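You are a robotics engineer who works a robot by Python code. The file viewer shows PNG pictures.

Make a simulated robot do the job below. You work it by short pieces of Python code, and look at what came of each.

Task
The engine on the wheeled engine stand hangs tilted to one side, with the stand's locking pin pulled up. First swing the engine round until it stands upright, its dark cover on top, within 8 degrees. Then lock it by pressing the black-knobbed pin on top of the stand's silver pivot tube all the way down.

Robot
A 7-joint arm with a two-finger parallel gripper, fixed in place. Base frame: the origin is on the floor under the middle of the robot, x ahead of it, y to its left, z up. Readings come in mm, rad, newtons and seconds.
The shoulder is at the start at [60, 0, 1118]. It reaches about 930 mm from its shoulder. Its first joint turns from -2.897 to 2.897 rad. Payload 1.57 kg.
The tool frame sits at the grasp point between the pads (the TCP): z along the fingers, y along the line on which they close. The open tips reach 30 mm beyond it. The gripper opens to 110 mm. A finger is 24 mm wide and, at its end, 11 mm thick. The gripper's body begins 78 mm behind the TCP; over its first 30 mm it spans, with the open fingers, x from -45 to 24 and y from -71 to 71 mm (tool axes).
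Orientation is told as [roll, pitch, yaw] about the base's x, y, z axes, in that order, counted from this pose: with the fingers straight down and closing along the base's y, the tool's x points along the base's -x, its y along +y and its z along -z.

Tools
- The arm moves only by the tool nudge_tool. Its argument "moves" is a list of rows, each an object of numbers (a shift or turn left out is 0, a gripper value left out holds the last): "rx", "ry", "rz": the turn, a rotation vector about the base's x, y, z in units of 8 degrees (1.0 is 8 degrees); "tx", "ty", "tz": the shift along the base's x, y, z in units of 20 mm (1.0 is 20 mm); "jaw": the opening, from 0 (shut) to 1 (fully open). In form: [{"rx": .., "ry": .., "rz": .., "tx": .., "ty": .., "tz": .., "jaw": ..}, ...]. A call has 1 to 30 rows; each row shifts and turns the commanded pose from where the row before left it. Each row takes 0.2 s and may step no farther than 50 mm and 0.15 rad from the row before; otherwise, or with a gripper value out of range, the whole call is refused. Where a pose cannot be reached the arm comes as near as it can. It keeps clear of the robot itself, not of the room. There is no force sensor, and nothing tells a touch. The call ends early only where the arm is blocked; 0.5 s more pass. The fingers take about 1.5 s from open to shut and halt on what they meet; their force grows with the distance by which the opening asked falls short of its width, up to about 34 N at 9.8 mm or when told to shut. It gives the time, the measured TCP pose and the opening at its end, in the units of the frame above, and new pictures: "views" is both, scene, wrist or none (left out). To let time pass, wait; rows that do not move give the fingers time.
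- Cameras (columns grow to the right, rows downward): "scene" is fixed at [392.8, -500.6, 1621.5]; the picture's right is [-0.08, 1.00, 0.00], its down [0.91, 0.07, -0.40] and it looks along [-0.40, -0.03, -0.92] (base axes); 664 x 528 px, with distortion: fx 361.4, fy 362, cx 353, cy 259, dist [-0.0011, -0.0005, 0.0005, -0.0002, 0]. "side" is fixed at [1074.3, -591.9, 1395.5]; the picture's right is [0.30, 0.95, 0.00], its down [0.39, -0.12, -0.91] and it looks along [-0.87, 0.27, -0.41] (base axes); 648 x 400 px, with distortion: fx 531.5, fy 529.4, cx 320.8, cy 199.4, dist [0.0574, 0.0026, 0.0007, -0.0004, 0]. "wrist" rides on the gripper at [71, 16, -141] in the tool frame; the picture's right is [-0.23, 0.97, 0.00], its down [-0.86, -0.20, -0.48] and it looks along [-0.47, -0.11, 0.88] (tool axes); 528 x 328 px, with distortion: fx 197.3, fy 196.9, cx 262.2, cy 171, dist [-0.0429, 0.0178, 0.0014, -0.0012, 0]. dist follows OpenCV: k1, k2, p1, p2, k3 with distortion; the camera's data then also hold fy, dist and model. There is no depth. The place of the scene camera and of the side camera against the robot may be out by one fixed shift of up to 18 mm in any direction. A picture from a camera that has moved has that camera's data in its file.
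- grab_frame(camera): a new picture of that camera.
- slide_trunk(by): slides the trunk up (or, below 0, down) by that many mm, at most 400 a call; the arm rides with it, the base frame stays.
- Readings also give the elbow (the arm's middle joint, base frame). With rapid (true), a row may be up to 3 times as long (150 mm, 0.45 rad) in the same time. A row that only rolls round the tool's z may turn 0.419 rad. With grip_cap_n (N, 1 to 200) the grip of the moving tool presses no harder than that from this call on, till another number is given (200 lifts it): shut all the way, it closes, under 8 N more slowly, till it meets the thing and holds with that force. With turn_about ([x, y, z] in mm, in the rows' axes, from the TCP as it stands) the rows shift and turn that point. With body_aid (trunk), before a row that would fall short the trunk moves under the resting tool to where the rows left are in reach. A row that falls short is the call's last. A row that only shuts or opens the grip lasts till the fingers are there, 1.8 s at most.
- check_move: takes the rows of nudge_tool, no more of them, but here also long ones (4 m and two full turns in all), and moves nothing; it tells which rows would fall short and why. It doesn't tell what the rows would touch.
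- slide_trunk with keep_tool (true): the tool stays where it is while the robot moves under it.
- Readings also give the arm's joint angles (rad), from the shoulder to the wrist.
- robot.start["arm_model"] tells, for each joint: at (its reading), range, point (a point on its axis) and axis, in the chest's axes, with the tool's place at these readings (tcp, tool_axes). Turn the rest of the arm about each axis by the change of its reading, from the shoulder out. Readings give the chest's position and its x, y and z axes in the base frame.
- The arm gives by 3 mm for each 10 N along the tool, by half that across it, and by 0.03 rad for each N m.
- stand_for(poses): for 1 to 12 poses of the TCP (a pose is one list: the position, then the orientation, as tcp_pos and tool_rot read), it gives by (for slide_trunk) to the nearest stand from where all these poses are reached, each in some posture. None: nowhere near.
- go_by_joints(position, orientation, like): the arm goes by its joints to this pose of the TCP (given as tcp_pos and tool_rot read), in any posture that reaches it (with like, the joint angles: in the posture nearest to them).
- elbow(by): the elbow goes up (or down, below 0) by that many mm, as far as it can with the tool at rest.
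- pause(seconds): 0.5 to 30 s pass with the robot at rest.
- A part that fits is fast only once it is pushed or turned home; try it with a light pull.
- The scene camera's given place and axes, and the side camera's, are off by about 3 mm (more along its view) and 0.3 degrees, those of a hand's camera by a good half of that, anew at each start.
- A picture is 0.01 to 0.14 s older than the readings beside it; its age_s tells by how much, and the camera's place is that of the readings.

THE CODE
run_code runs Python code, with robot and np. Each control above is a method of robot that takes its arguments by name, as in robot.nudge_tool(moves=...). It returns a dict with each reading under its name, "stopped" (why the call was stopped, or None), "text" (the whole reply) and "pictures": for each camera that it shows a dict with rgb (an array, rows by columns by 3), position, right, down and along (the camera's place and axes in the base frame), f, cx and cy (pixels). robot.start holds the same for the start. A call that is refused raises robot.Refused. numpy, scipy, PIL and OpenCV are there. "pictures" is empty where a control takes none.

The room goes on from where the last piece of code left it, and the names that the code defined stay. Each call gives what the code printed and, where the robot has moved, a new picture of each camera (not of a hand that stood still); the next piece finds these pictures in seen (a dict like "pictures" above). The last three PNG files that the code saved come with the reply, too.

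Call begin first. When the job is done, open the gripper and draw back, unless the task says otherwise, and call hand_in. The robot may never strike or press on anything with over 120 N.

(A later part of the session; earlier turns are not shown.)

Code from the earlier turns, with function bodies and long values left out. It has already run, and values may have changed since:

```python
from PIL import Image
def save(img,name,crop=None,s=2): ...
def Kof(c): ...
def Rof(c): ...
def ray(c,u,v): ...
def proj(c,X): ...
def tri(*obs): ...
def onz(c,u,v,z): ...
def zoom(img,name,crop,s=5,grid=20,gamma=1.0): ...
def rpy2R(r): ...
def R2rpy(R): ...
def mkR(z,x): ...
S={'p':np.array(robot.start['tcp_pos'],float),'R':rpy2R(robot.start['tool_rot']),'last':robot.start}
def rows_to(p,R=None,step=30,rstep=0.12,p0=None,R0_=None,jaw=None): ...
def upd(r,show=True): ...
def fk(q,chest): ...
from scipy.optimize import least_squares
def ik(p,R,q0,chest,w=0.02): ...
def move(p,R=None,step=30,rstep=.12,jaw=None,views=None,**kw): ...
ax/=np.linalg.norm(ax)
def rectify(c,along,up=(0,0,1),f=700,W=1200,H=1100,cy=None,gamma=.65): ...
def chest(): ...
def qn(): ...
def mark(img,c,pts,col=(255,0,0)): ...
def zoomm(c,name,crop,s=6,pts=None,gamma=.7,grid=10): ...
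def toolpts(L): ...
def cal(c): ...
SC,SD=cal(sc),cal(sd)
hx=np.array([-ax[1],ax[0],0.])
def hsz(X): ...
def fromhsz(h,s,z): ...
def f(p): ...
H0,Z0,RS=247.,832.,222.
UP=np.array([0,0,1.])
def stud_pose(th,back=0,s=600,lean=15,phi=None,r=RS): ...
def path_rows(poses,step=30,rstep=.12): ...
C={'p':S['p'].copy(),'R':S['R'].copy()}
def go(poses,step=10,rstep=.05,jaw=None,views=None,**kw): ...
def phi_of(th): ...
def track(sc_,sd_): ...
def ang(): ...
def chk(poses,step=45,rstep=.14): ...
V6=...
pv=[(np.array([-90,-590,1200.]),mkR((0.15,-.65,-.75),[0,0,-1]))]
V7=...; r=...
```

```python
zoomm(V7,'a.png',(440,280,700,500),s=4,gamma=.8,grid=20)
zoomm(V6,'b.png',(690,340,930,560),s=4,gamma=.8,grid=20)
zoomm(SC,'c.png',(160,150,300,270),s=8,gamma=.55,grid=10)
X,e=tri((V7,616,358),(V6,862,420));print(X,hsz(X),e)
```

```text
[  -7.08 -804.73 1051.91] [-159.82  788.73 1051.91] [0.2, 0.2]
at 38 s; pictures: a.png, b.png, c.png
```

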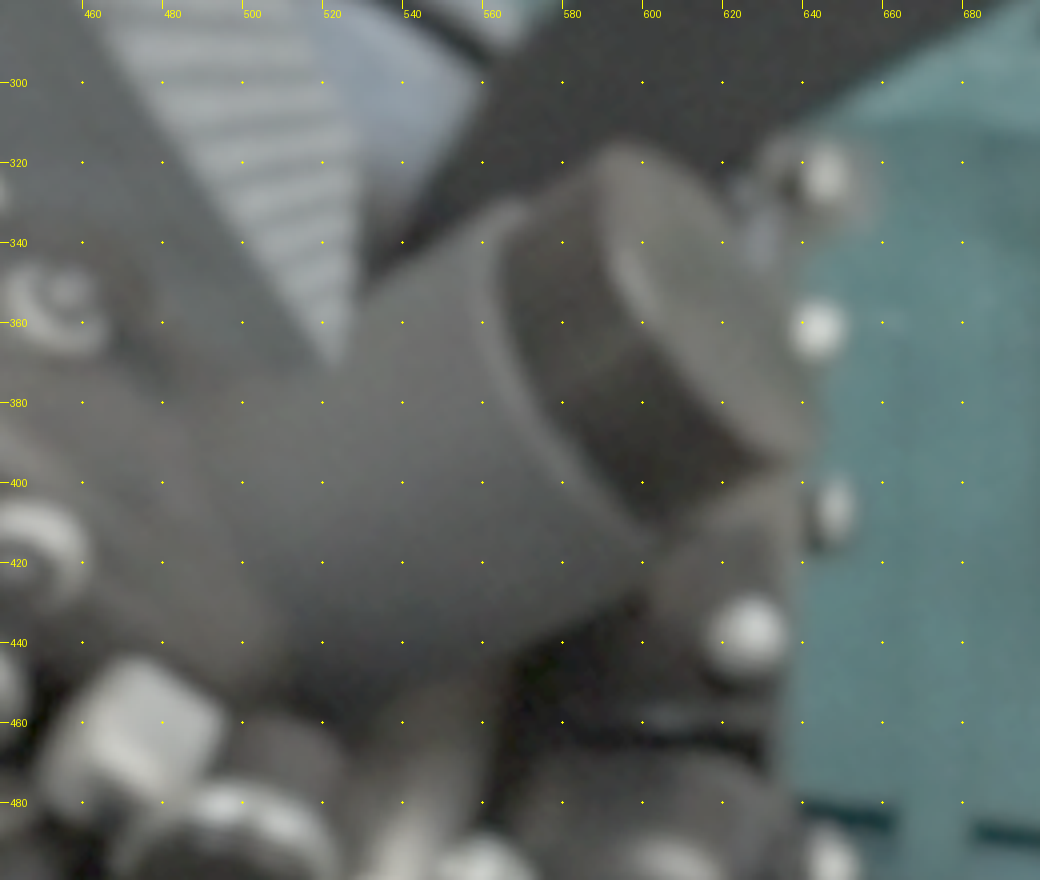

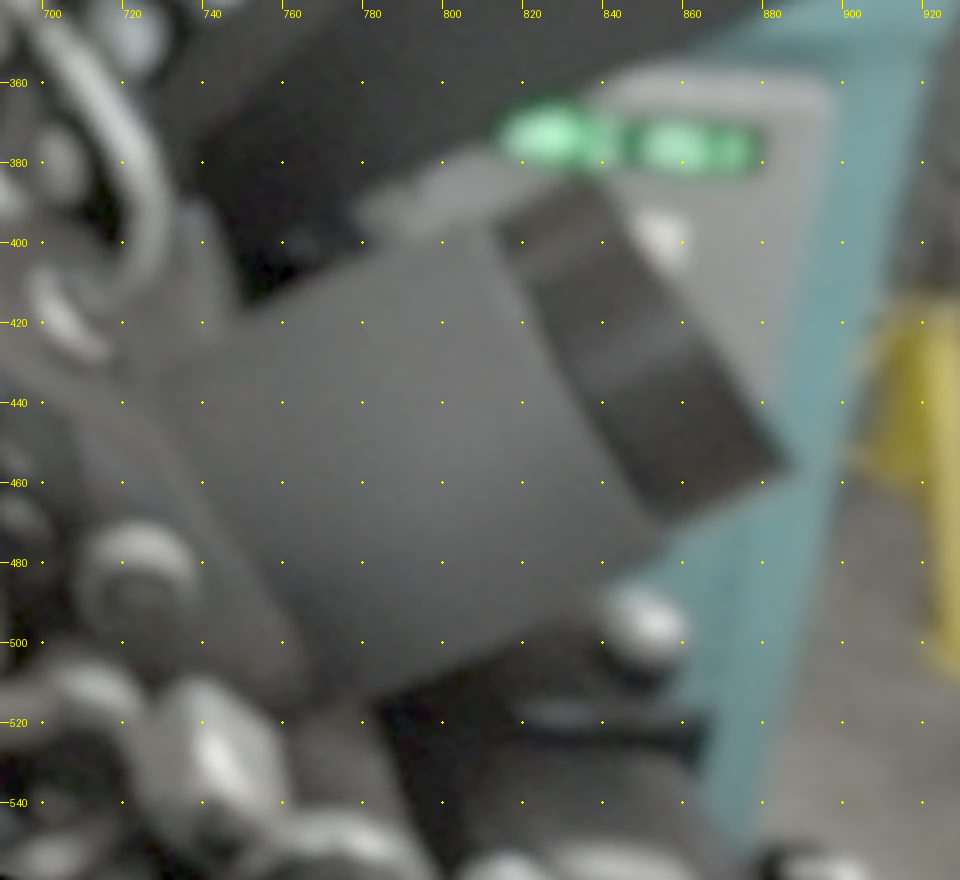

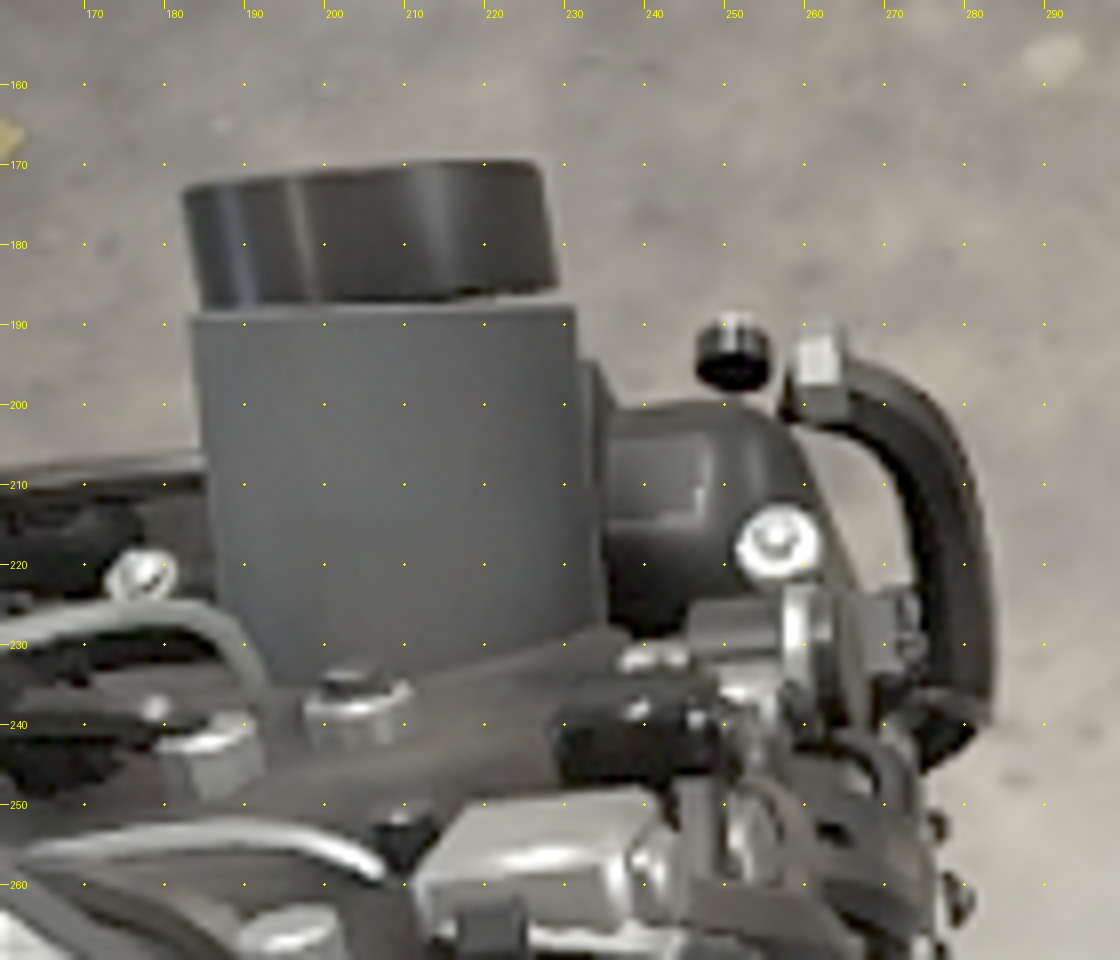

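```python
np.set_printoptions(precision=3,suppress=True)
logs=[([1.569,0.127,0.908,0.82,-0.874,0.824,0.688],None,[245.7,-564.1,1023.4]),
([1.553,0.101,0.923,0.829,-0.834,0.831,0.665],[-1.7,-1.2,1081.5],[245.9,-564.1,1023.3]),
([1.55,0.103,0.922,0.826,-0.829,0.838,0.663],[-1.6,-1.1,1081.5],[245.9,-564.1,1023.3]),
([1.548,0.103,0.922,0.826,-0.827,0.838,0.663],[-1.8,-1.1,1081.5],[246.0,-564.1,1023.3]),
([1.562,0.12,0.909,0.824,-0.853,0.834,0.674],[1.3,1.2,1081.9],[246.0,-564.0,1023.3]),
([1.566,0.113,0.915,0.834,-0.862,0.815,0.682],[1.3,1.2,1081.9],[247.3,-563.0,1023.7])]
for q,c,t in logs:
    c=np.array(c if c else [0,1,1082.]);print(fk(np.array(q),c)[0][-1]-np.array(t))
np.set_printoptions(precision=2,suppress=True)
eb=[(V7,530,352),(V7,560,333),(V7,530,456),(V7,595,427),(V6,755,415),(V6,795,395),(V6,785,512),(V6,850,479),(SC,183.5,192),(SC,187,222),(SC,231.5,190),(SC,235,225)]
def eng(lat,s,up,tilt=-45.5):
    t=np.radians(tilt);return fromhsz(H0+lat*np.cos(t)+up*np.sin(t),s,Z0-lat*np.sin(t)+up*np.cos(t))
def toeng(X,tilt=-45.5):
    t=np.radians(tilt);h,s,z=hsz(X);h-=H0;z-=Z0;return np.array([h*np.cos(t)-z*np.sin(t),s,h*np.sin(t)+z*np.cos(t)])
def f(p):
    c0=eng(p[0],p[1],380);d=eng(p[0]+p[3],p[1]+p[4],480)-c0;d/=np.linalg.norm(d);out=[]
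    for c,u,v in eb:
        o,e=ray(c,u,v);n=np.cross(e,d);n/=np.linalg.norm(n);out.append(abs((o-c0)@n)-p[2])
    return np.array(out)
s=least_squares(f,[-128,789,44,0,0]);print(s.x,s.fun)
print(toeng(X))
for nm,o in dict(bolt=[(V7,560,503),(V6,820,570),(SC,257,217)],hex2=[(V7,636,516),(V6,897,588),(SC,262,195)],bolt2=[(V7,445,418),(V6,724,484),(SC,204,237)],hexb=[(V7,472,464),(V6,742,530),(SC,240,233)],blockc=[(V7,262,318),(V6,605,390),(SC,232,256)],pipe2=[(V6,742,255),(SC,140,174)],pipe1=[(V6,668,120),(SC,76,160)]).items():
    Y,e=tri(*o);print(nm,Y,toeng(Y),e)
```

```text
[1.135 1.448 0.406]
[0.968 0.348 0.028]
[ 1.027  0.372 -0.47 ]
[ 1.535  0.403 -0.567]
[ 1.431  1.559 -0.083]
[ 1.855  1.91  -0.896]
[-120.45  801.61   43.13  -21.6    -3.58] [ 0.47  1.58 -1.91  1.4  -1.1  -0.63  2.85 -0.83 -0.38  0.29 -0.54 -1.2 ]
[-128.29  788.73  444.3 ]
bolt [  24.16 -733.04  950.91] [-169.28  724.28  341.92] [2.4, 1.8, 4.0]
hex2 [ -38.44 -737.6   940.58] [-220.34  716.87  379.13] [0.9, 2.4, 2.2]
bolt2 [ 117.81 -772.65 1009.36] [-68.43 780.96 322.68] [23.7, 17.4, 31.4]
hexb [  90.21 -734.25  987.73] [-97.74 738.02 321.64] [10.4, 7.0, 16.5]
blockc [ 192.33 -690.99 1128.32] [ 78.57 714.95 342.81] [7.8, 0.5, 8.3]
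pipe2 [ 103.93 -826.41 1192.87] [ 45.76 831.1  468.3 ] [3.6, 3.6]
pipe1 [ 167.57 -814.49 1302.26] [169.16 831.49 498.8 ] [4.0, 4.0]
at 38 s; pictures: none, as the robot has not moved
```

```python
def stub_pose(th,back=0,s=793,lean=65,r=428):
    return stud_pose(th,back=back,s=s,lean=lean,r=r)
print(qn(),chest())
for cz in (1000,1080,1160):
  q=qn()
  for th,b in [(-62.3,130),(-62.3,0),(-47,0),(-32,0),(-16.8,0),(-16.8,120)]:
    p,R=stub_pose(th,b)
    q,e1,e2=ik(p,R,q,np.array([0,0,cz]));print(cz,th,p,q,round(e1,1),round(e2,3))
print(R, S['R'])
poses=[stub_pose(-62.3,back=130),stub_pose(-62.3)]+[stub_pose(t) for t in (-47,-32,-16.8)]
chk(poses)
```

```text
[ 2.1  -0.06  0.8   0.78 -0.8   0.88  0.07] [  -0.2   -0.6 1077. ]
1000 -62.3 [ -49.05 -697.19 1056.49] [ 2.15  0.45  0.73  0.7  -1.12  0.07  0.85] 0.0 0.0
1000 -62.3 [  21.09 -803.63 1030.95] [ 1.94  0.92  0.4   0.43 -0.94  0.1   0.99] 0.0 0.0
1000 -47 [  85.82 -791.1  1123.9 ] [ 1.81  0.6   0.47  0.54 -0.75  0.26  0.84] 0.0 0.0
1000 -32 [ 170.46 -774.72 1194.96] [ 1.61  0.44  0.46  0.57 -0.49  0.45  0.65] 0.0 0.0
1000 -16.8 [ 271.69 -755.14 1241.73] [ 1.33  0.47  0.36  0.5  -0.1   0.65  0.35] 0.0 0.0
1000 -16.8 [ 236.64 -651.15 1290.28] [ 1.36 -0.04  0.51  0.9  -0.12  0.62  0.35] 0.0 0.0
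1080 -62.3 [ -49.05 -697.19 1056.49] [ 2.15  0.53  0.81  0.7  -1.11  0.    0.71] 0.0 0.0
1080 -62.3 [  21.09 -803.63 1030.95] [ 1.94  0.99  0.46  0.43 -0.93  0.01  0.87] 0.0 0.0
1080 -47 [  85.82 -791.1  1123.9 ] [ 1.81  0.58  0.59  0.63 -0.72  0.12  0.71] 0.0 0.0
1080 -32 [ 170.46 -774.72 1194.96] [ 1.6   0.35  0.61  0.72 -0.45  0.27  0.55] 0.0 0.0
1080 -16.8 [ 271.69 -755.14 1241.73] [ 1.33  0.32  0.55  0.7  -0.08  0.42  0.32] 0.0 0.0
1080 -16.8 [ 236.64 -651.15 1290.28] [ 1.35 -0.16  0.65  1.08 -0.11  0.41  0.32] 0.0 0.0
1160 -62.3 [ -49.05 -697.19 1056.49] [ 2.15  0.68  0.83  0.65 -1.12 -0.06  0.59] 0.0 0.0
1160 -62.3 [  21.09 -803.63 1030.95] [ 1.94  1.17  0.43  0.38 -0.93 -0.05  0.79] 0.0 0.0
1160 -47 [  85.82 -791.1  1123.9 ] [ 1.81  0.65  0.62  0.69 -0.72 -0.    0.6 ] 0.0 0.0
1160 -32 [ 170.46 -774.72 1194.96] [ 1.6   0.38  0.65  0.84 -0.43  0.09  0.47] 0.0 0.0
1160 -16.8 [ 271.69 -755.14 1241.73] [ 1.33  0.3   0.61  0.85 -0.08  0.22  0.31] 0.0 0.0
1160 -16.8 [ 236.64 -651.15 1290.28] [ 1.35 -0.17  0.7   1.26 -0.1   0.2   0.3 ] 0.0 0.0
[[ 0.18  0.94  0.29]
 [ 0.46  0.18 -0.87]
 [-0.87  0.29 -0.4 ]] [[-0.16  0.98  0.15]
 [ 0.73  0.22 -0.65]
 [-0.67  0.   -0.75]]
every row is in reach
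at 38 s; pictures: scene, wrist, side
```

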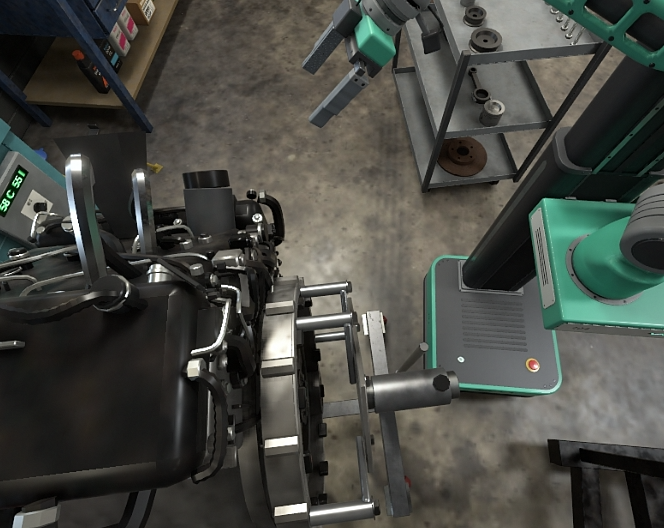

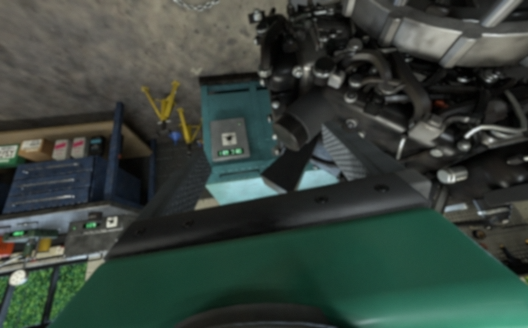

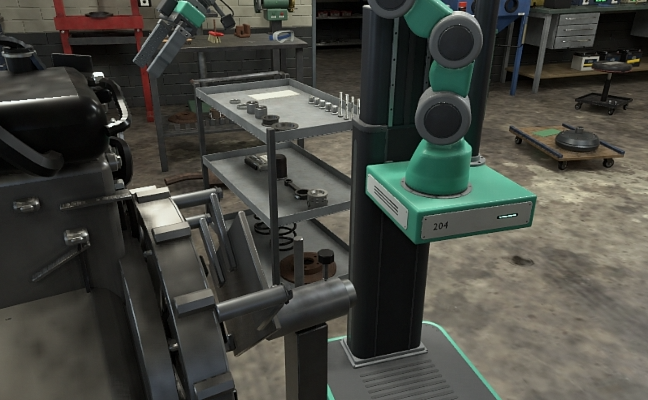

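```python
r,e=go([stub_pose(-62.3,back=130)],step=15,rstep=.06,views='wrist')
W8=r['pictures']['wrist']
def ring(th,r_,s_,rad,n=16):
    t=np.radians(th);u=np.sin(t)*hx+np.cos(t)*UP;v=np.cos(t)*hx-np.sin(t)*UP;c=fromhsz(H0,s_,Z0)+u*r_
    return np.array([c+rad*(np.cos(a)*v+np.sin(a)*ax) for a in np.linspace(0,2*np.pi,n,endpoint=False)])
zoomm(W8,'a.png',(130,0,400,220),s=5,pts=np.vstack([ring(-62.3,463,793,39),ring(-62.3,430,793,43)]),grid=20,gamma=.6)
```

```text
t 42.3 tcp [-52.6, -697.5, 1054.8] rot [1.351, -0.432, -2.47] open 109.7 q [2.149, 0.536, 0.752, 0.738, -1.115, 0.005, 0.716] elbow [-71.9, -203.0, 1215.2] stopped None
   err tool [-1.98 -3.15 -1.33] rot [ 0.19 -0.18  0.21] hsz [-184.14  674.81 1054.8 ]
at 42 s; pictures: scene, wrist, side, a.png
```

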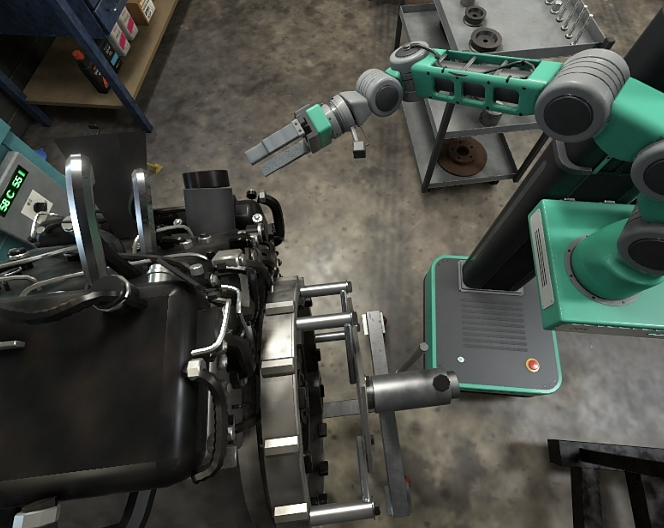

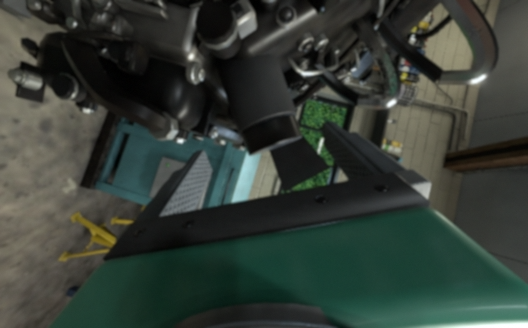

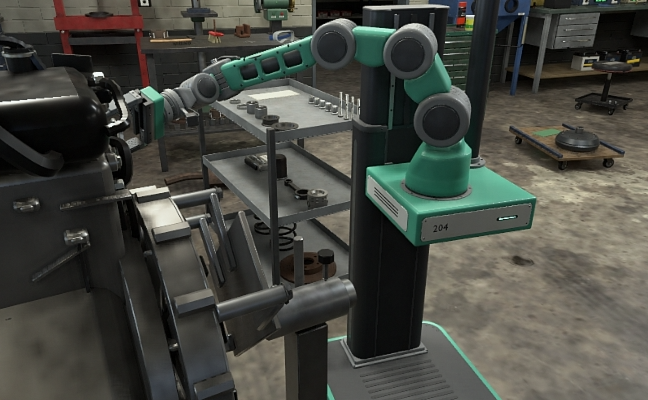

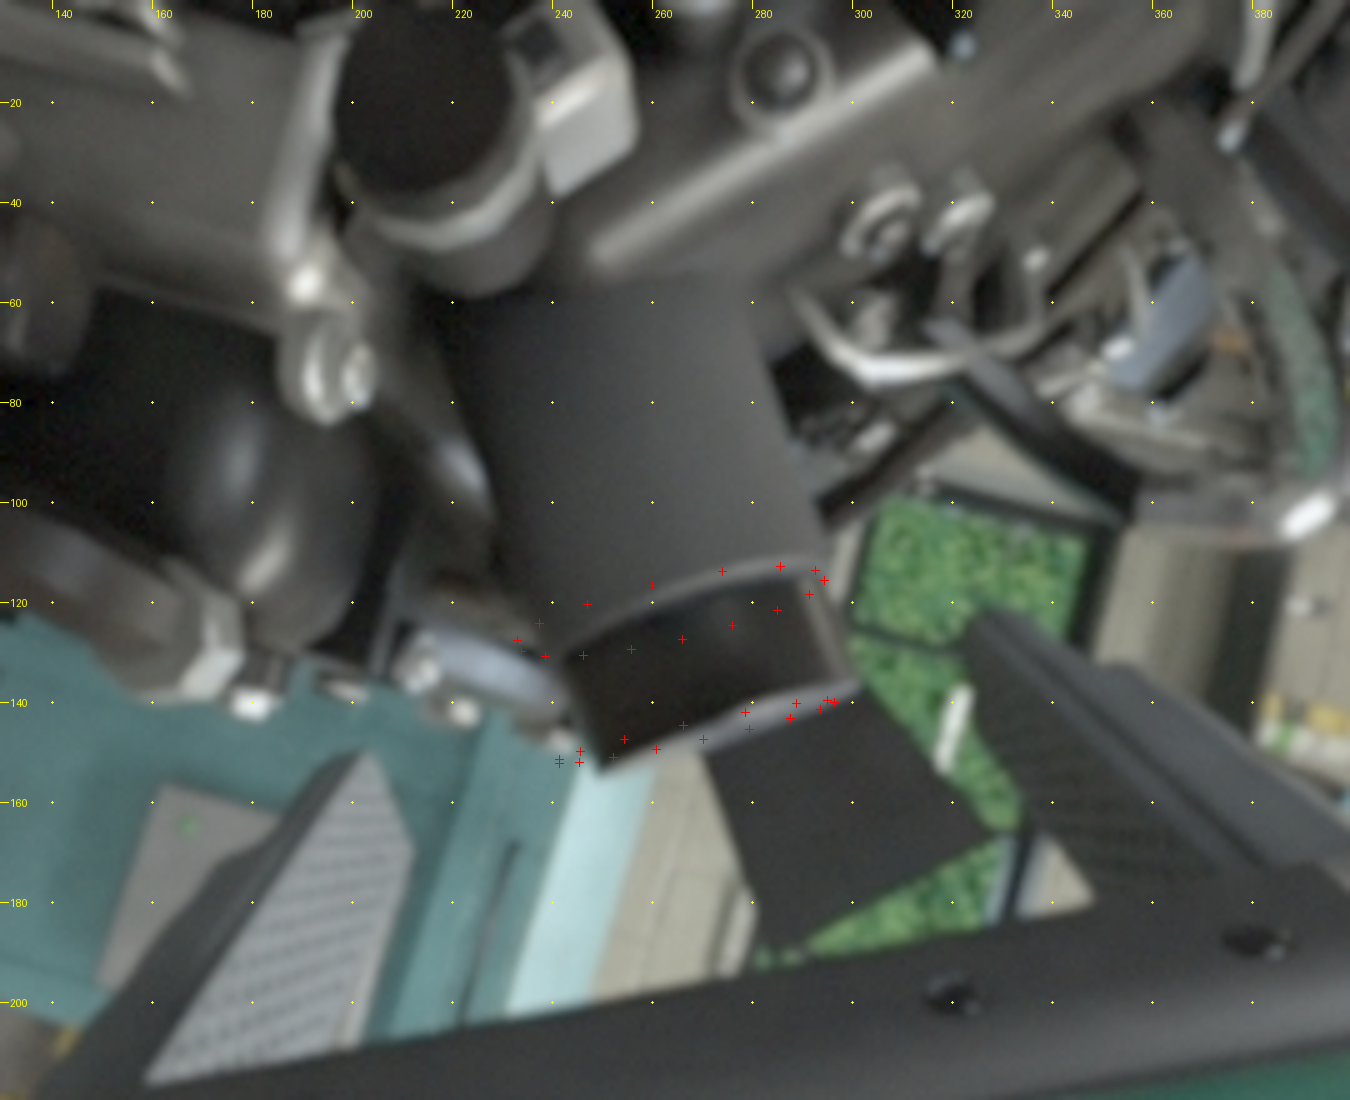

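```python
r=upd(robot.pause(seconds=1)); print(C['R'].T@(S['p']-C['p']))
C['p']=S['p'].copy();C['R']=S['R'].copy()
TH0=-61.8
r,e=go([stub_pose(TH0,back=75)],step=8,jaw=0.95,views='wrist')
W9=r['pictures']['wrist']
pf,Rf=stub_pose(TH0)
fing=np.array([pf+Rf@np.array([x,y,z]) for x in(-12,12) for y in(-63,-52,52,63) for z in (30,0)])
zoomm(W9,'a.png',(130,20,400,240),s=5,pts=np.vstack([ring(TH0,463,793,39),ring(TH0,430,793,43),fing]),grid=20,gamma=.6)
```

```text
t 43.3 tcp [-52.7, -697.5, 1054.7] rot [1.351, -0.432, -2.47] open 109.7 q [2.149, 0.536, 0.752, 0.738, -1.115, 0.005, 0.716] elbow [-71.9, -203.0, 1215.2] stopped None
[-2.01 -3.28 -1.37]
t 45.4 tcp [-16.4, -741.2, 1050.9] rot [1.347, -0.44, -2.463] open 104.8 q [2.047, 0.67, 0.67, 0.651, -1.023, -0.012, 0.756] elbow [-56.2, -231.7, 1201.9] stopped None
   err tool [ 0.45  2.05 -0.27] rot [0.03 0.07 0.14] hsz [-156.9   724.59 1050.9 ]
at 45 s; pictures: scene, wrist, side, a.png
```

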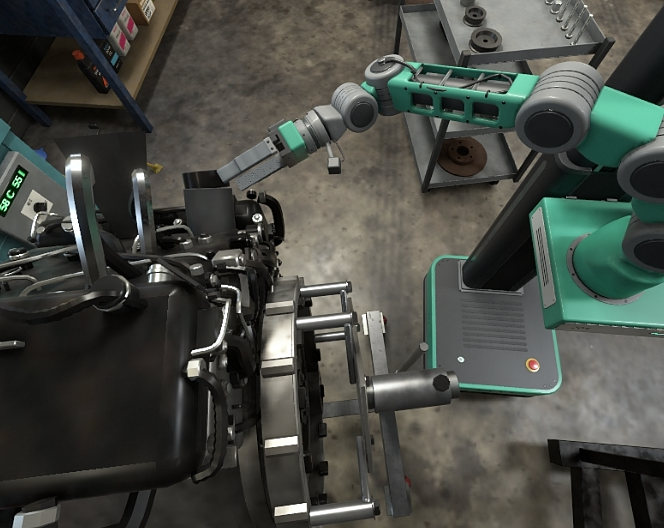

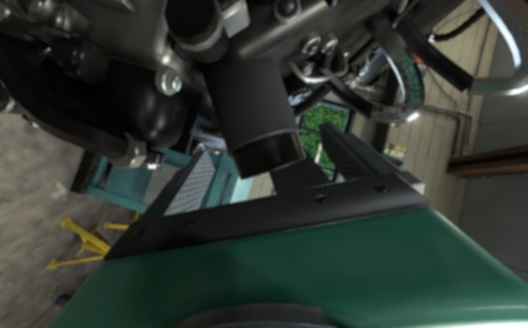

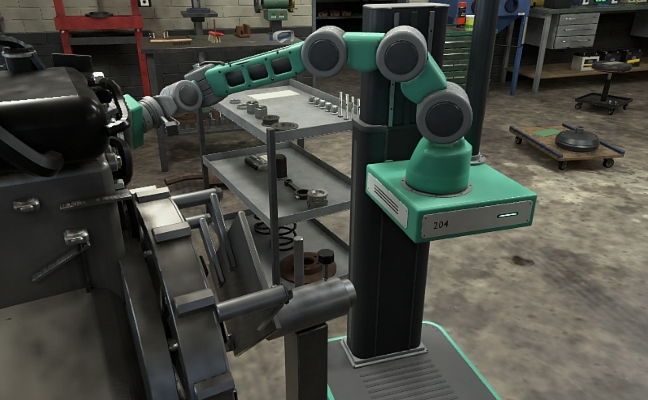

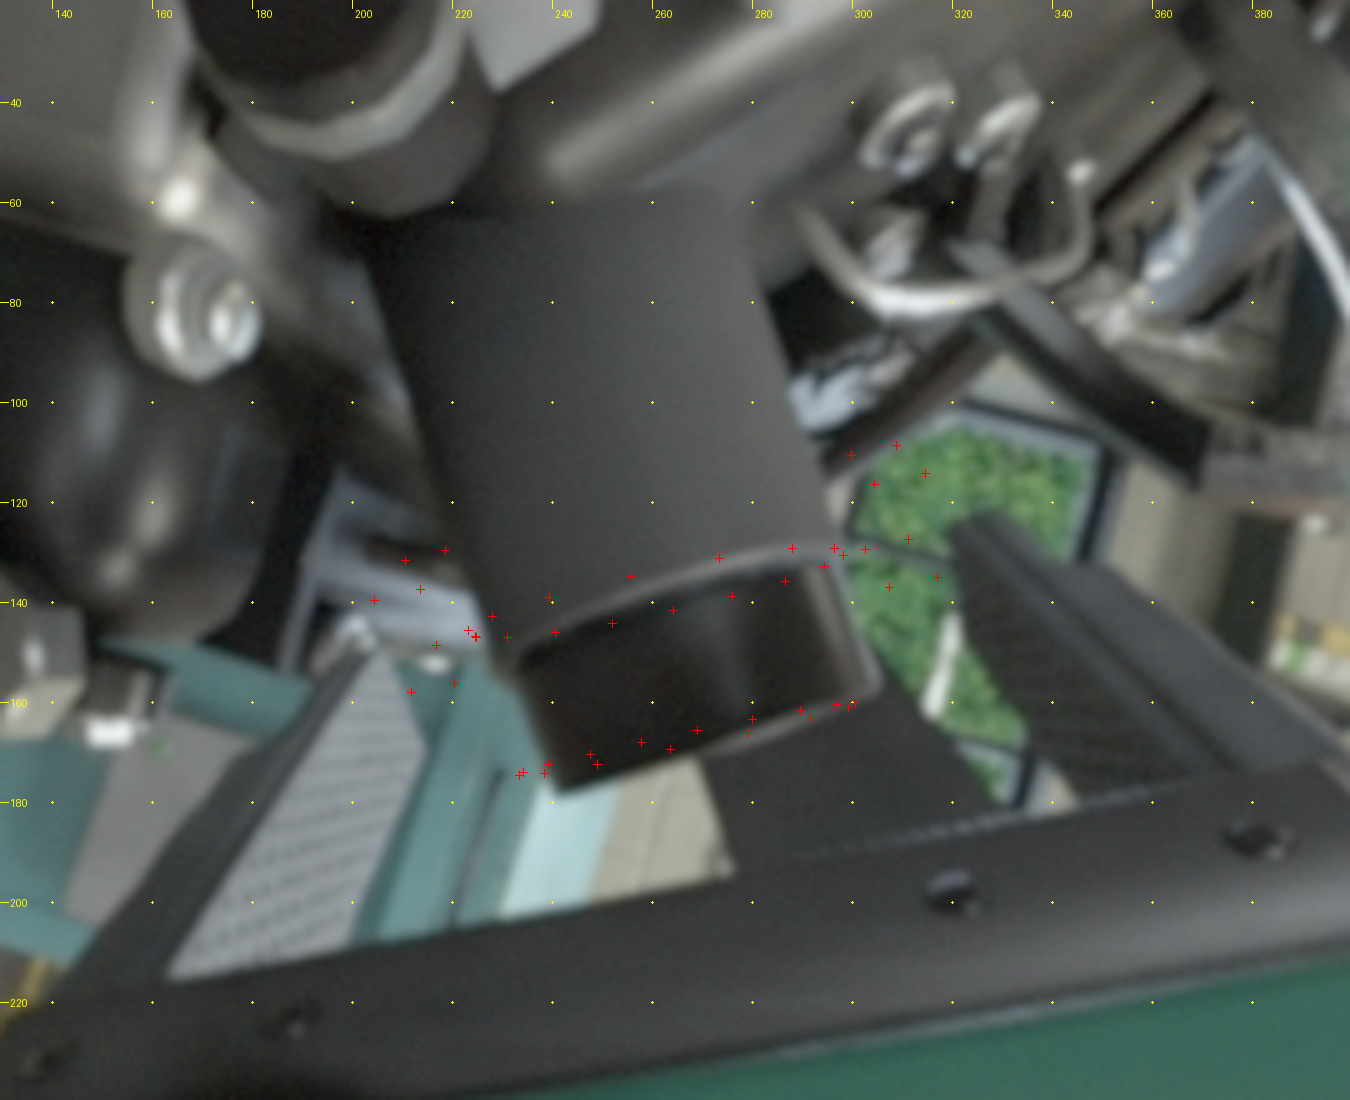

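```python
e0=C['R'].T@(S['p']-C['p'])
for b in (60,48,36,24,12,0):
    r,e=go([stub_pose(TH0,back=b)],step=4)
    if np.linalg.norm(C['R'].T@e-e0)>3.2 or r['stopped']: break
zoomm(robot.grab_frame(camera='wrist')['pictures']['wrist'],'a.png',(100,0,430,240),s=4,grid=20,gamma=.6)
```

```text
t 46.6 tcp [-8.4, -754.6, 1045.8] rot [1.347, -0.44, -2.462] open 104.8 q [2.025, 0.724, 0.635, 0.616, -1.0, -0.01, 0.777] elbow [-55.0, -238.4, 1193.4] stopped None
   err tool [0.68 0.07 1.02] rot [0.01 0.12 0.12] hsz [-151.59  739.26 1045.8 ]
t 47.8 tcp [-1.2, -765.5, 1044.7] rot [1.347, -0.44, -2.462] open 104.8 q [2.005, 0.768, 0.606, 0.585, -0.984, -0.009, 0.794] elbow [-53.1, -241.8, 1186.2] stopped None
   err tool [0.04 1.46 2.04] rot [0.01 0.12 0.12] hsz [-146.59  751.33 1044.7 ]
t 49.1 tcp [5.2, -774.7, 1042.9] rot [1.347, -0.44, -2.463] open 104.8 q [1.988, 0.815, 0.572, 0.553, -0.967, -0.005, 0.812] elbow [-52.1, -251.4, 1179.2] stopped None
   err tool [0.1  2.02 1.38] rot [0.03 0.07 0.14] hsz [-142.06  761.58 1042.9 ]
t 50.1 tcp [10.3, -784.5, 1040.9] rot [1.347, -0.44, -2.462] open 104.8 q [1.97, 0.864, 0.538, 0.522, -0.951, 0.002, 0.831] elbow [-47.1, -255.7, 1171.8] stopped None
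   err tool [-1.    1.74  0.55] rot [0.01 0.12 0.12] hsz [-138.91  772.17 1040.9 ]
t 51.1 tcp [18.3, -793.9, 1036.0] rot [1.345, -0.438, -2.462] open 104.8 q [1.953, 0.916, 0.501, 0.49, -0.935, 0.009, 0.848] elbow [-46.8, -265.8, 1164.0] stopped None
   err tool [1.4  0.29 1.53] rot [0.13 0.15 0.24] hsz [-132.84  782.92 1036.  ]
t 52.3 tcp [24.9, -805.2, 1036.2] rot [1.347, -0.44, -2.462] open 104.8 q [1.936, 0.981, 0.449, 0.449, -0.918, 0.019, 0.873] elbow [-46.1, -273.9, 1151.3] stopped None
   err tool [-0.44  2.52  2.3 ] rot [0.01 0.12 0.12] hsz [-128.51  795.27 1036.2 ]
at 52 s; pictures: scene, wrist, side, a.png
```

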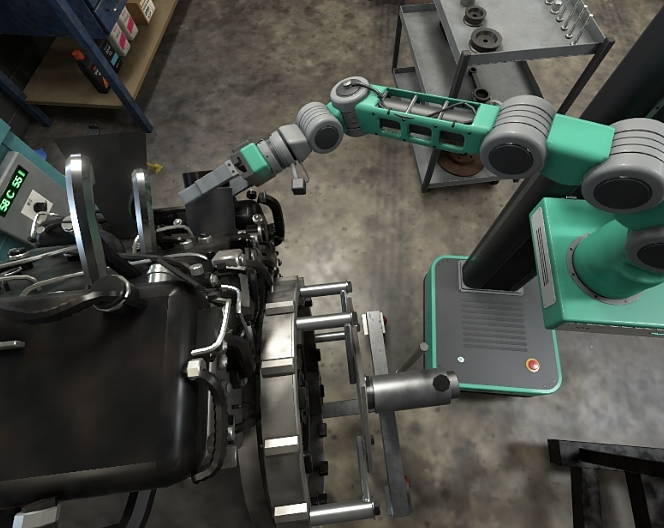

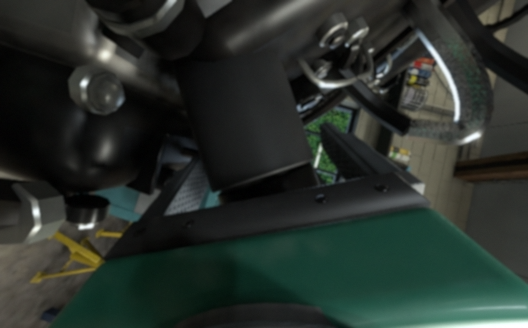

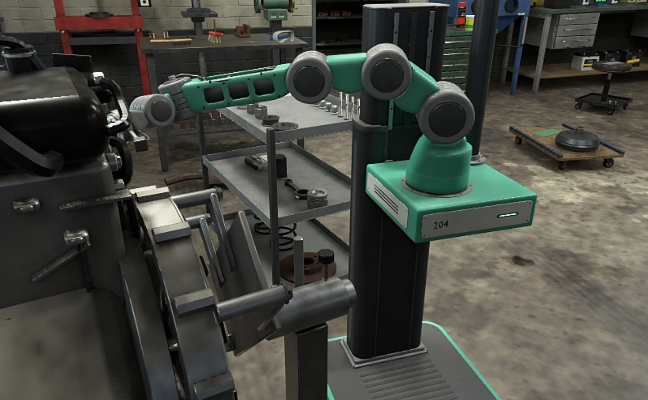

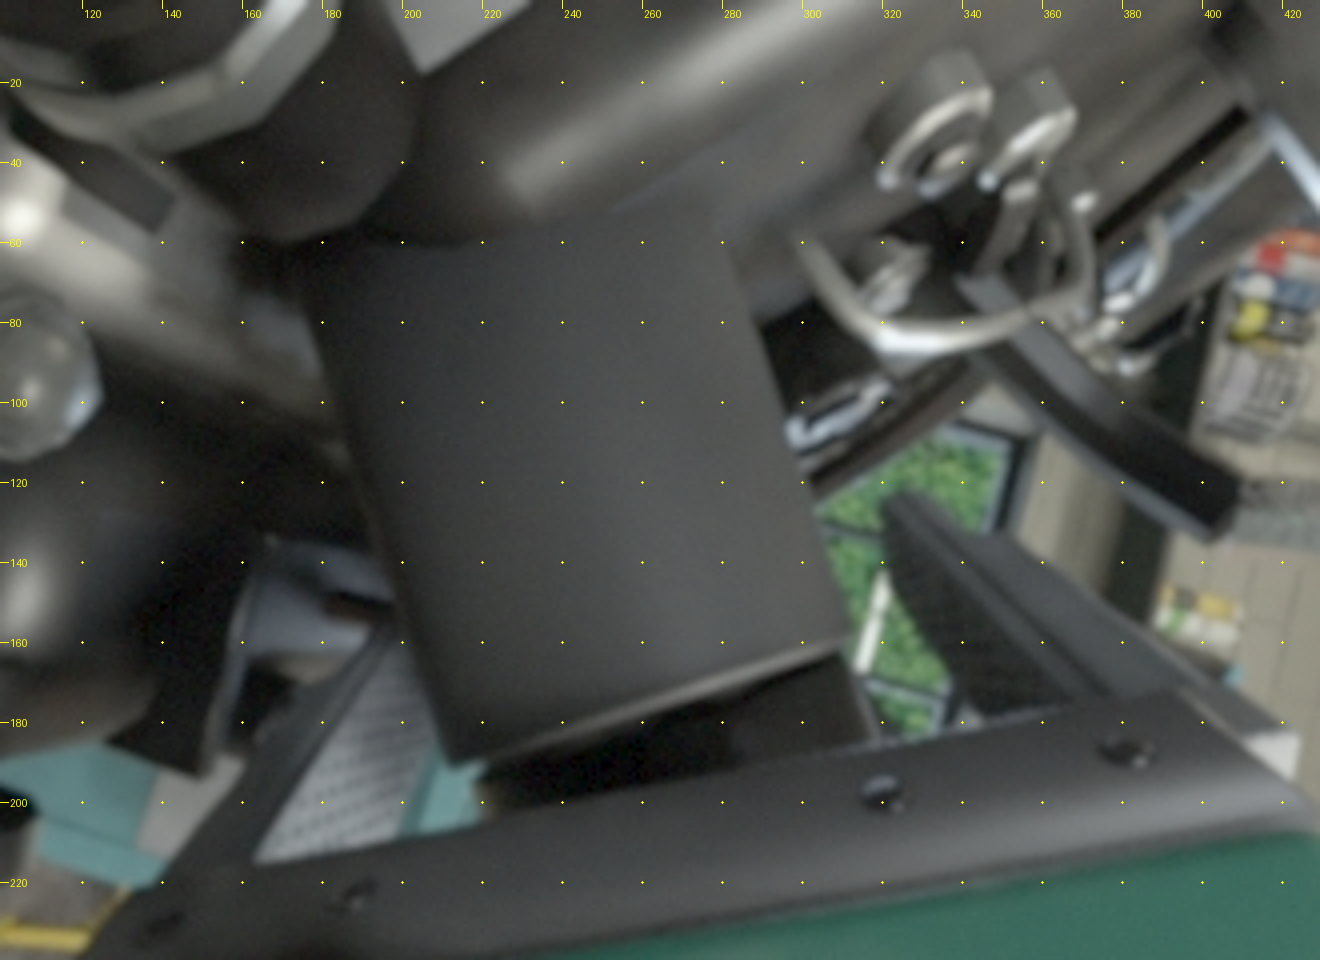

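```python
r=upd(robot.nudge_tool(moves=[{'jaw':0.0}]))
print(ang(), C['R'].T@(S['p']-C['p']))
if r['opening']>60:
    for d in (0.5,1.0,1.4):
        r,e=go([stub_pose(TH0+d)],step=1.3)
        print(ang(),r['chest axes'][0][2],r['chest axes'][1][2])
        if np.linalg.norm(e)>9 or r['stopped']: break
```

```text
t 53.6 tcp [23.0, -806.2, 1032.6] rot [1.341, -0.441, -2.461] open 88.7 q [1.939, 0.991, 0.443, 0.445, -0.92, 0.023, 0.873] elbow [-45.8, -270.8, 1150.0] stopped None
(-62.02, 427.5) [-0.81 -1.63  2.81]
t 54.5 tcp [23.0, -806.2, 1032.6] rot [1.341, -0.441, -2.461] open 88.6 q [1.937, 0.986, 0.445, 0.449, -0.92, 0.023, 0.871] elbow [-46.1, -271.6, 1151.7] stopped None
   err tool [-0.78 -5.36  2.83] rot [0.12 0.16 0.51] hsz [-130.56  795.89 1032.6 ]
(-62.02, 427.5) 0.0005 0.0012
t 55.6 tcp [24.8, -805.3, 1034.0] rot [1.337, -0.446, -2.464] open 88.6 q [1.932, 0.96, 0.463, 0.463, -0.909, 0.019, 0.86] elbow [-40.4, -268.8, 1156.7] stopped None
   err tool [ 0.42 -6.92  2.79] rot [ 0.21 -0.05  0.72] hsz [-128.63  795.35 1034.  ]
(-61.73, 426.5) 0.0007 0.0012
t 56.7 tcp [25.8, -804.7, 1037.8] rot [1.33, -0.454, -2.455] open 88.6 q [1.932, 0.956, 0.457, 0.463, -0.909, 0.03, 0.859] elbow [-41.5, -271.6, 1159.3] stopped None
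   err tool [-0.19 -6.05  2.06] rot [0.22 0.3  0.53] hsz [-127.53  794.95 1037.8 ]
(-61.21, 427.3) 0.0006 0.0013
at 57 s; pictures: scene, wrist, side
```

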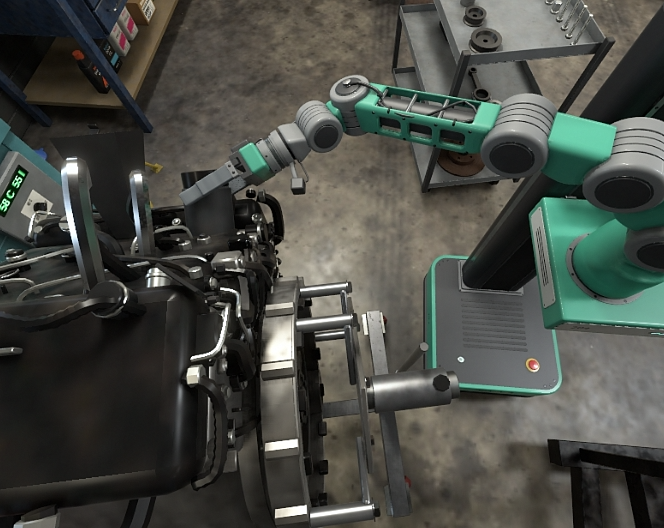

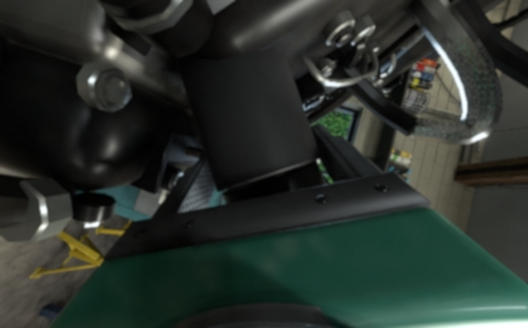

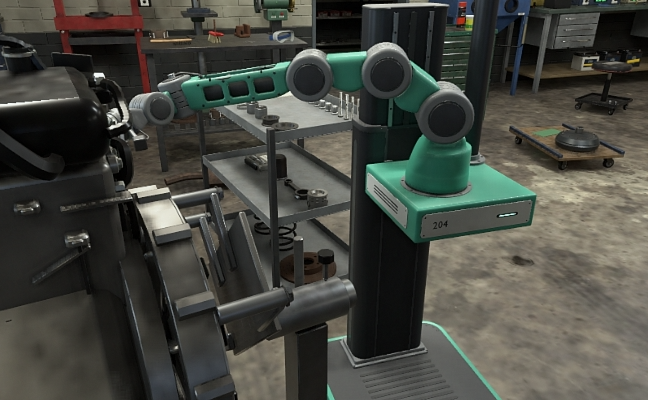

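```python
cur=1.4
def swing(targets,step=2.2,lim=12):
    global cur
    for d in targets:
        n=max(1,int(np.ceil(abs(d-cur)/1.0)))
        r,e=go([stub_pose(TH0+x) for x in np.linspace(cur,d,n+1)[1:]],step=step)
        cur=d
        print('  ->',d,ang(),r['chest axes'][0][2],r['chest axes'][1][2])
        if np.linalg.norm(e)>lim or r['stopped'] or r['opening']<80: print('HALT');return False
    return True
swing([3,6,9,12,15])
```

```text
t 58.3 tcp [32.5, -803.2, 1047.2] rot [1.317, -0.477, -2.45] open 88.6 q [1.92, 0.906, 0.48, 0.487, -0.89, 0.038, 0.84] elbow [-36.9, -268.3, 1168.1] stopped None
   err tool [ 1.1  -6.39  2.44] rot [0.15 0.23 0.63] hsz [-120.67  794.75 1047.2 ]
  -> 3 (-59.66, 426.0) 0.0006 0.0012
t 61.2 tcp [45.2, -802.3, 1066.9] rot [1.287, -0.527, -2.439] open 88.6 q [1.894, 0.805, 0.522, 0.538, -0.845, 0.054, 0.799] elbow [-26.5, -259.2, 1189.6] stopped None
   err tool [ 0.73 -5.27  3.96] rot [0.29 0.03 0.44] hsz [-108.03  796.28 1066.9 ]
  -> 6 (-56.51, 425.7) 0.0007 0.0012
t 64.1 tcp [55.4, -797.9, 1085.5] rot [1.255, -0.574, -2.423] open 88.5 q [1.868, 0.724, 0.546, 0.576, -0.806, 0.075, 0.768] elbow [-18.9, -253.7, 1206.6] stopped None
   err tool [ 0.15 -6.17  1.06] rot [0.38 0.01 0.35] hsz [ -97.18  793.9  1085.5 ]
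  -> 9 (-53.63, 427.5) 0.0007 0.0014
t 66.9 tcp [70.0, -797.8, 1100.3] rot [1.216, -0.618, -2.396] open 88.5 q [1.841, 0.663, 0.557, 0.604, -0.768, 0.106, 0.74] elbow [-9.4, -245.4, 1222.5] stopped None
   err tool [ 1.12 -7.96  4.46] rot [0.46 0.41 0.27] hsz [ -82.82  796.57 1100.3 ]
  -> 12 (-50.87, 425.2) 0.0007 0.0012
t 69.7 tcp [82.6, -793.6, 1118.5] rot [1.172, -0.661, -2.37] open 88.5 q [1.808, 0.599, 0.569, 0.634, -0.721, 0.14, 0.71] elbow [4.5, -237.4, 1236.2] stopped None
   err tool [ 0.17 -7.92  2.11] rot [0.8  0.65 0.24] hsz [ -69.66  794.84 1118.5 ]
  -> 15 (-47.86, 427.0) 0.0008 0.0012
at 70 s; pictures: scene, wrist, side
```

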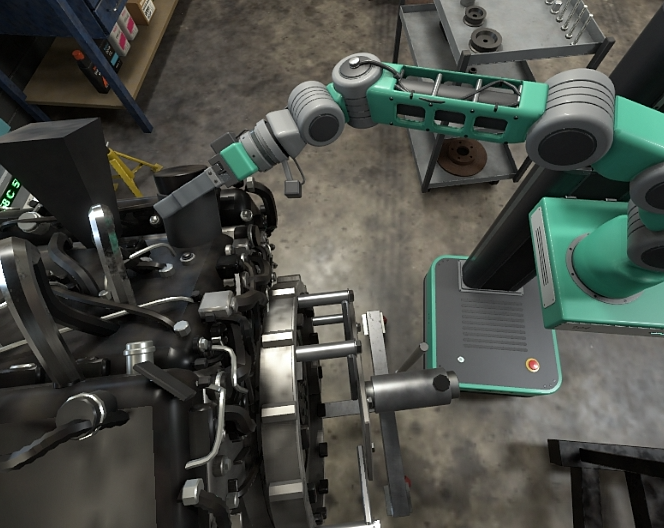

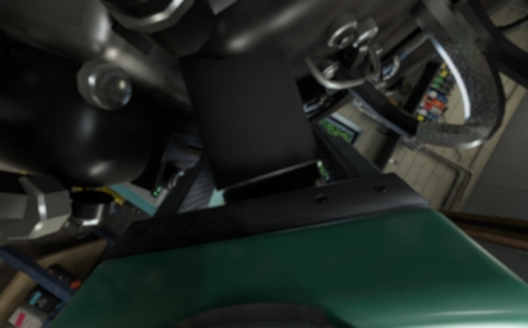

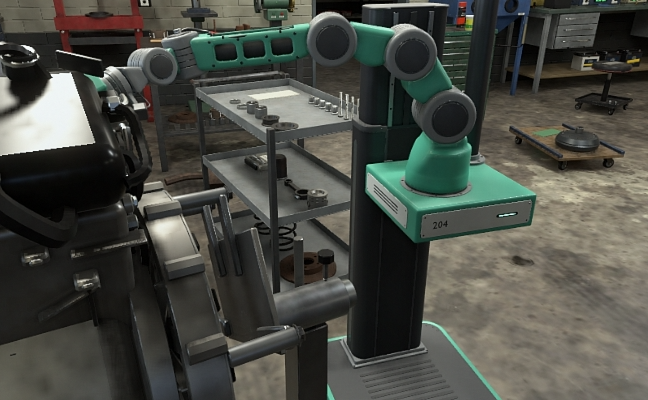

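```python
swing([18,21,24,27,30,33])
```

```text
t 72.4 tcp [97.1, -791.8, 1132.7] rot [1.138, -0.708, -2.354] open 88.4 q [1.772, 0.532, 0.585, 0.667, -0.661, 0.159, 0.677] elbow [11.5, -230.0, 1248.6] stopped None
   err tool [ 0.51 -9.9   3.36] rot [0.88 0.26 0.2 ] hsz [ -55.08  795.83 1132.7 ]
  -> 18 (-45.13, 426.2) 0.0009 0.0013
t 75.2 tcp [114.4, -788.8, 1148.8] rot [1.086, -0.753, -2.321] open 88.3 q [1.73, 0.478, 0.59, 0.689, -0.604, 0.192, 0.644] elbow [25.1, -222.9, 1261.9] stopped None
   err tool [ 0.72 -8.38  3.83] rot [ 1.31  0.44 -0.03] hsz [ -37.52  796.17 1148.8 ]
  -> 21 (-41.93, 425.8) 0.0008 0.0014
t 78.0 tcp [129.4, -785.8, 1162.8] rot [1.037, -0.793, -2.285] open 88.3 q [1.689, 0.438, 0.588, 0.707, -0.55, 0.227, 0.611] elbow [34.6, -215.9, 1269.8] stopped None
   err tool [ 0.16 -9.98  3.46] rot [ 1.38  0.67 -0.04] hsz [ -22.23  796.07 1162.8 ]
  -> 24 (-39.14, 426.5) 0.0011 0.0016
t 80.8 tcp [147.1, -782.7, 1175.4] rot [0.986, -0.838, -2.251] open 88.2 q [1.642, 0.4, 0.581, 0.717, -0.485, 0.264, 0.578] elbow [44.5, -208.3, 1276.5] stopped None
   err tool [  0.94 -10.34   4.18] rot [ 1.59  0.51 -0.23] hsz [  -4.26  796.39 1175.4 ]
  -> 27 (-36.19, 425.5) 0.0011 0.0013
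t 83.7 tcp [165.1, -779.6, 1186.8] rot [0.933, -0.876, -2.211] open 88.0 q [1.597, 0.372, 0.579, 0.726, -0.424, 0.293, 0.539] elbow [52.2, -204.4, 1280.7] stopped None
   err tool [  1.74 -11.06   4.97] rot [ 1.6   0.56 -0.17] hsz [  14.    796.77 1186.8 ]
  -> 30 (-33.29, 424.5) 0.0012 0.0012
HALT
at 84 s; pictures: scene, wrist, side
```

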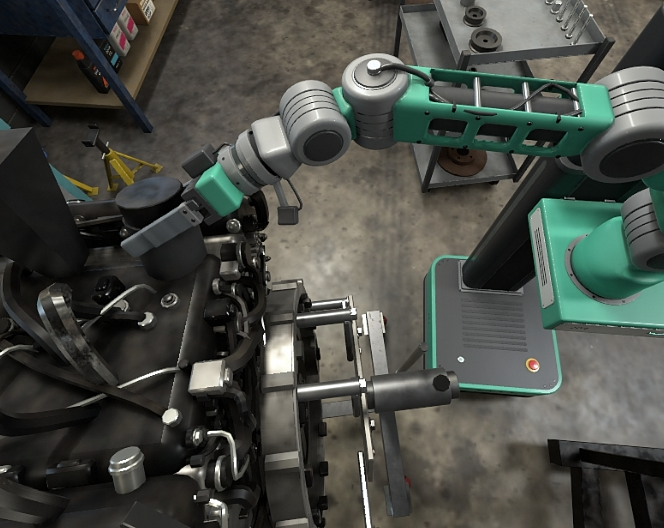

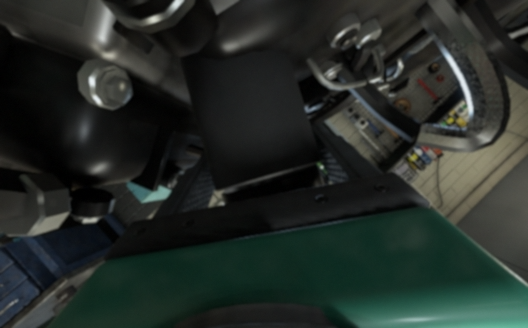

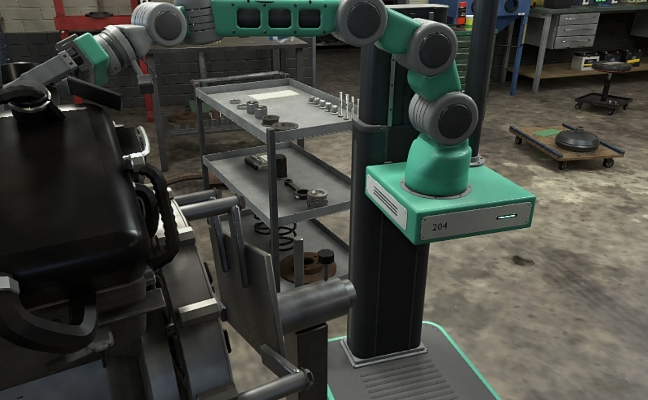

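```python
def stub_pose(th,back=0,s=795,lean=65,r=426.5):
    return stud_pose(th,back=back,s=s,lean=lean,r=r)
def frel(r):
    th=np.radians(ang()[0]);F=np.cos(th)*hx-np.sin(th)*UP;M=np.cross(S['p']/1000,F)[:2]
    t=np.array([-r['chest axes'][1][2],r['chest axes'][0][2]])
    return round(float(t@M/(M@M)/0.00163),2)
def swing(targets,step=2.0,lim=15):
    global cur
    for d in targets:
        n=max(1,int(np.ceil(abs(d-cur)/1.0)))
        r,e=go([stub_pose(TH0+x) for x in np.linspace(cur,d,n+1)[1:]],step=step)
        cur=d
        print('  ->',d,ang(),r['chest axes'][0][2],r['chest axes'][1][2],'rel force',frel(r))
        if np.linalg.norm(e)>lim or r['stopped'] or r['opening']<80 or frel(r)>1.4: print('HALT');return False
    return True
swing([31,33,35,37,39,41])
```

```text
t 85.0 tcp [170.9, -776.8, 1191.5] rot [0.907, -0.891, -2.188] open 87.8 q [1.58, 0.37, 0.571, 0.723, -0.401, 0.312, 0.525] elbow [56.8, -206.1, 1282.7] stopped None
   err tool [  1.39 -10.71   0.78] rot [ 1.64  0.73 -0.45] hsz [  20.23  795.12 1191.5 ]
  -> 31 (-32.24, 425.0) 0.0013 0.0009 rel force 0.9
t 87.2 tcp [183.4, -775.2, 1198.4] rot [0.867, -0.916, -2.162] open 87.7 q [1.545, 0.353, 0.569, 0.728, -0.349, 0.33, 0.497] elbow [65.4, -203.5, 1286.9] stopped None
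   err tool [  1.63 -11.19   1.78] rot [ 1.89  0.59 -0.35] hsz [  32.8   795.92 1198.4 ]
  -> 33 (-30.31, 424.4) 0.0014 0.001 rel force 0.96
t 89.2 tcp [195.9, -772.7, 1204.0] rot [0.816, -0.937, -2.12] open 87.7 q [1.511, 0.349, 0.56, 0.724, -0.305, 0.358, 0.468] elbow [72.5, -198.4, 1290.1] stopped None
   err tool [  2.93 -12.08   2.3 ] rot [ 2.02  0.92 -0.4 ] hsz [  45.55  795.84 1204.  ]
  -> 35 (-28.44, 423.0) 0.0016 0.0007 rel force 0.96
t 91.2 tcp [209.3, -770.6, 1212.8] rot [0.764, -0.963, -2.08] open 87.6 q [1.473, 0.342, 0.55, 0.721, -0.253, 0.382, 0.435] elbow [77.7, -196.5, 1292.7] stopped None
   err tool [  1.26 -10.84   2.05] rot [ 2.26  0.88 -0.6 ] hsz [  59.11  796.33 1212.8 ]
  -> 37 (-26.26, 424.6) 0.0015 0.0009 rel force 0.96
t 93.3 tcp [222.1, -767.2, 1218.3] rot [0.721, -0.985, -2.041] open 87.6 q [1.438, 0.337, 0.545, 0.721, -0.206, 0.396, 0.403] elbow [86.3, -193.5, 1296.3] stopped None
   err tool [  2.26 -11.33   1.52] rot [ 2.    0.86 -0.58] hsz [  72.32  795.42 1218.3 ]
  -> 39 (-24.33, 424.0) 0.0016 0.0008 rel force 0.97
t 95.4 tcp [236.0, -766.2, 1224.8] rot [0.662, -1.01, -1.995] open 87.5 q [1.398, 0.342, 0.532, 0.712, -0.147, 0.419, 0.365] elbow [95.8, -193.7, 1295.2] stopped None
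   err tool [  1.1  -10.88   2.81] rot [ 2.3   0.73 -0.8 ] hsz [  86.16  797.08 1224.8 ]
  -> 41 (-22.27, 424.5) 0.0017 0.0005 rel force 0.94
at 95 s; pictures: scene, wrist, side
```

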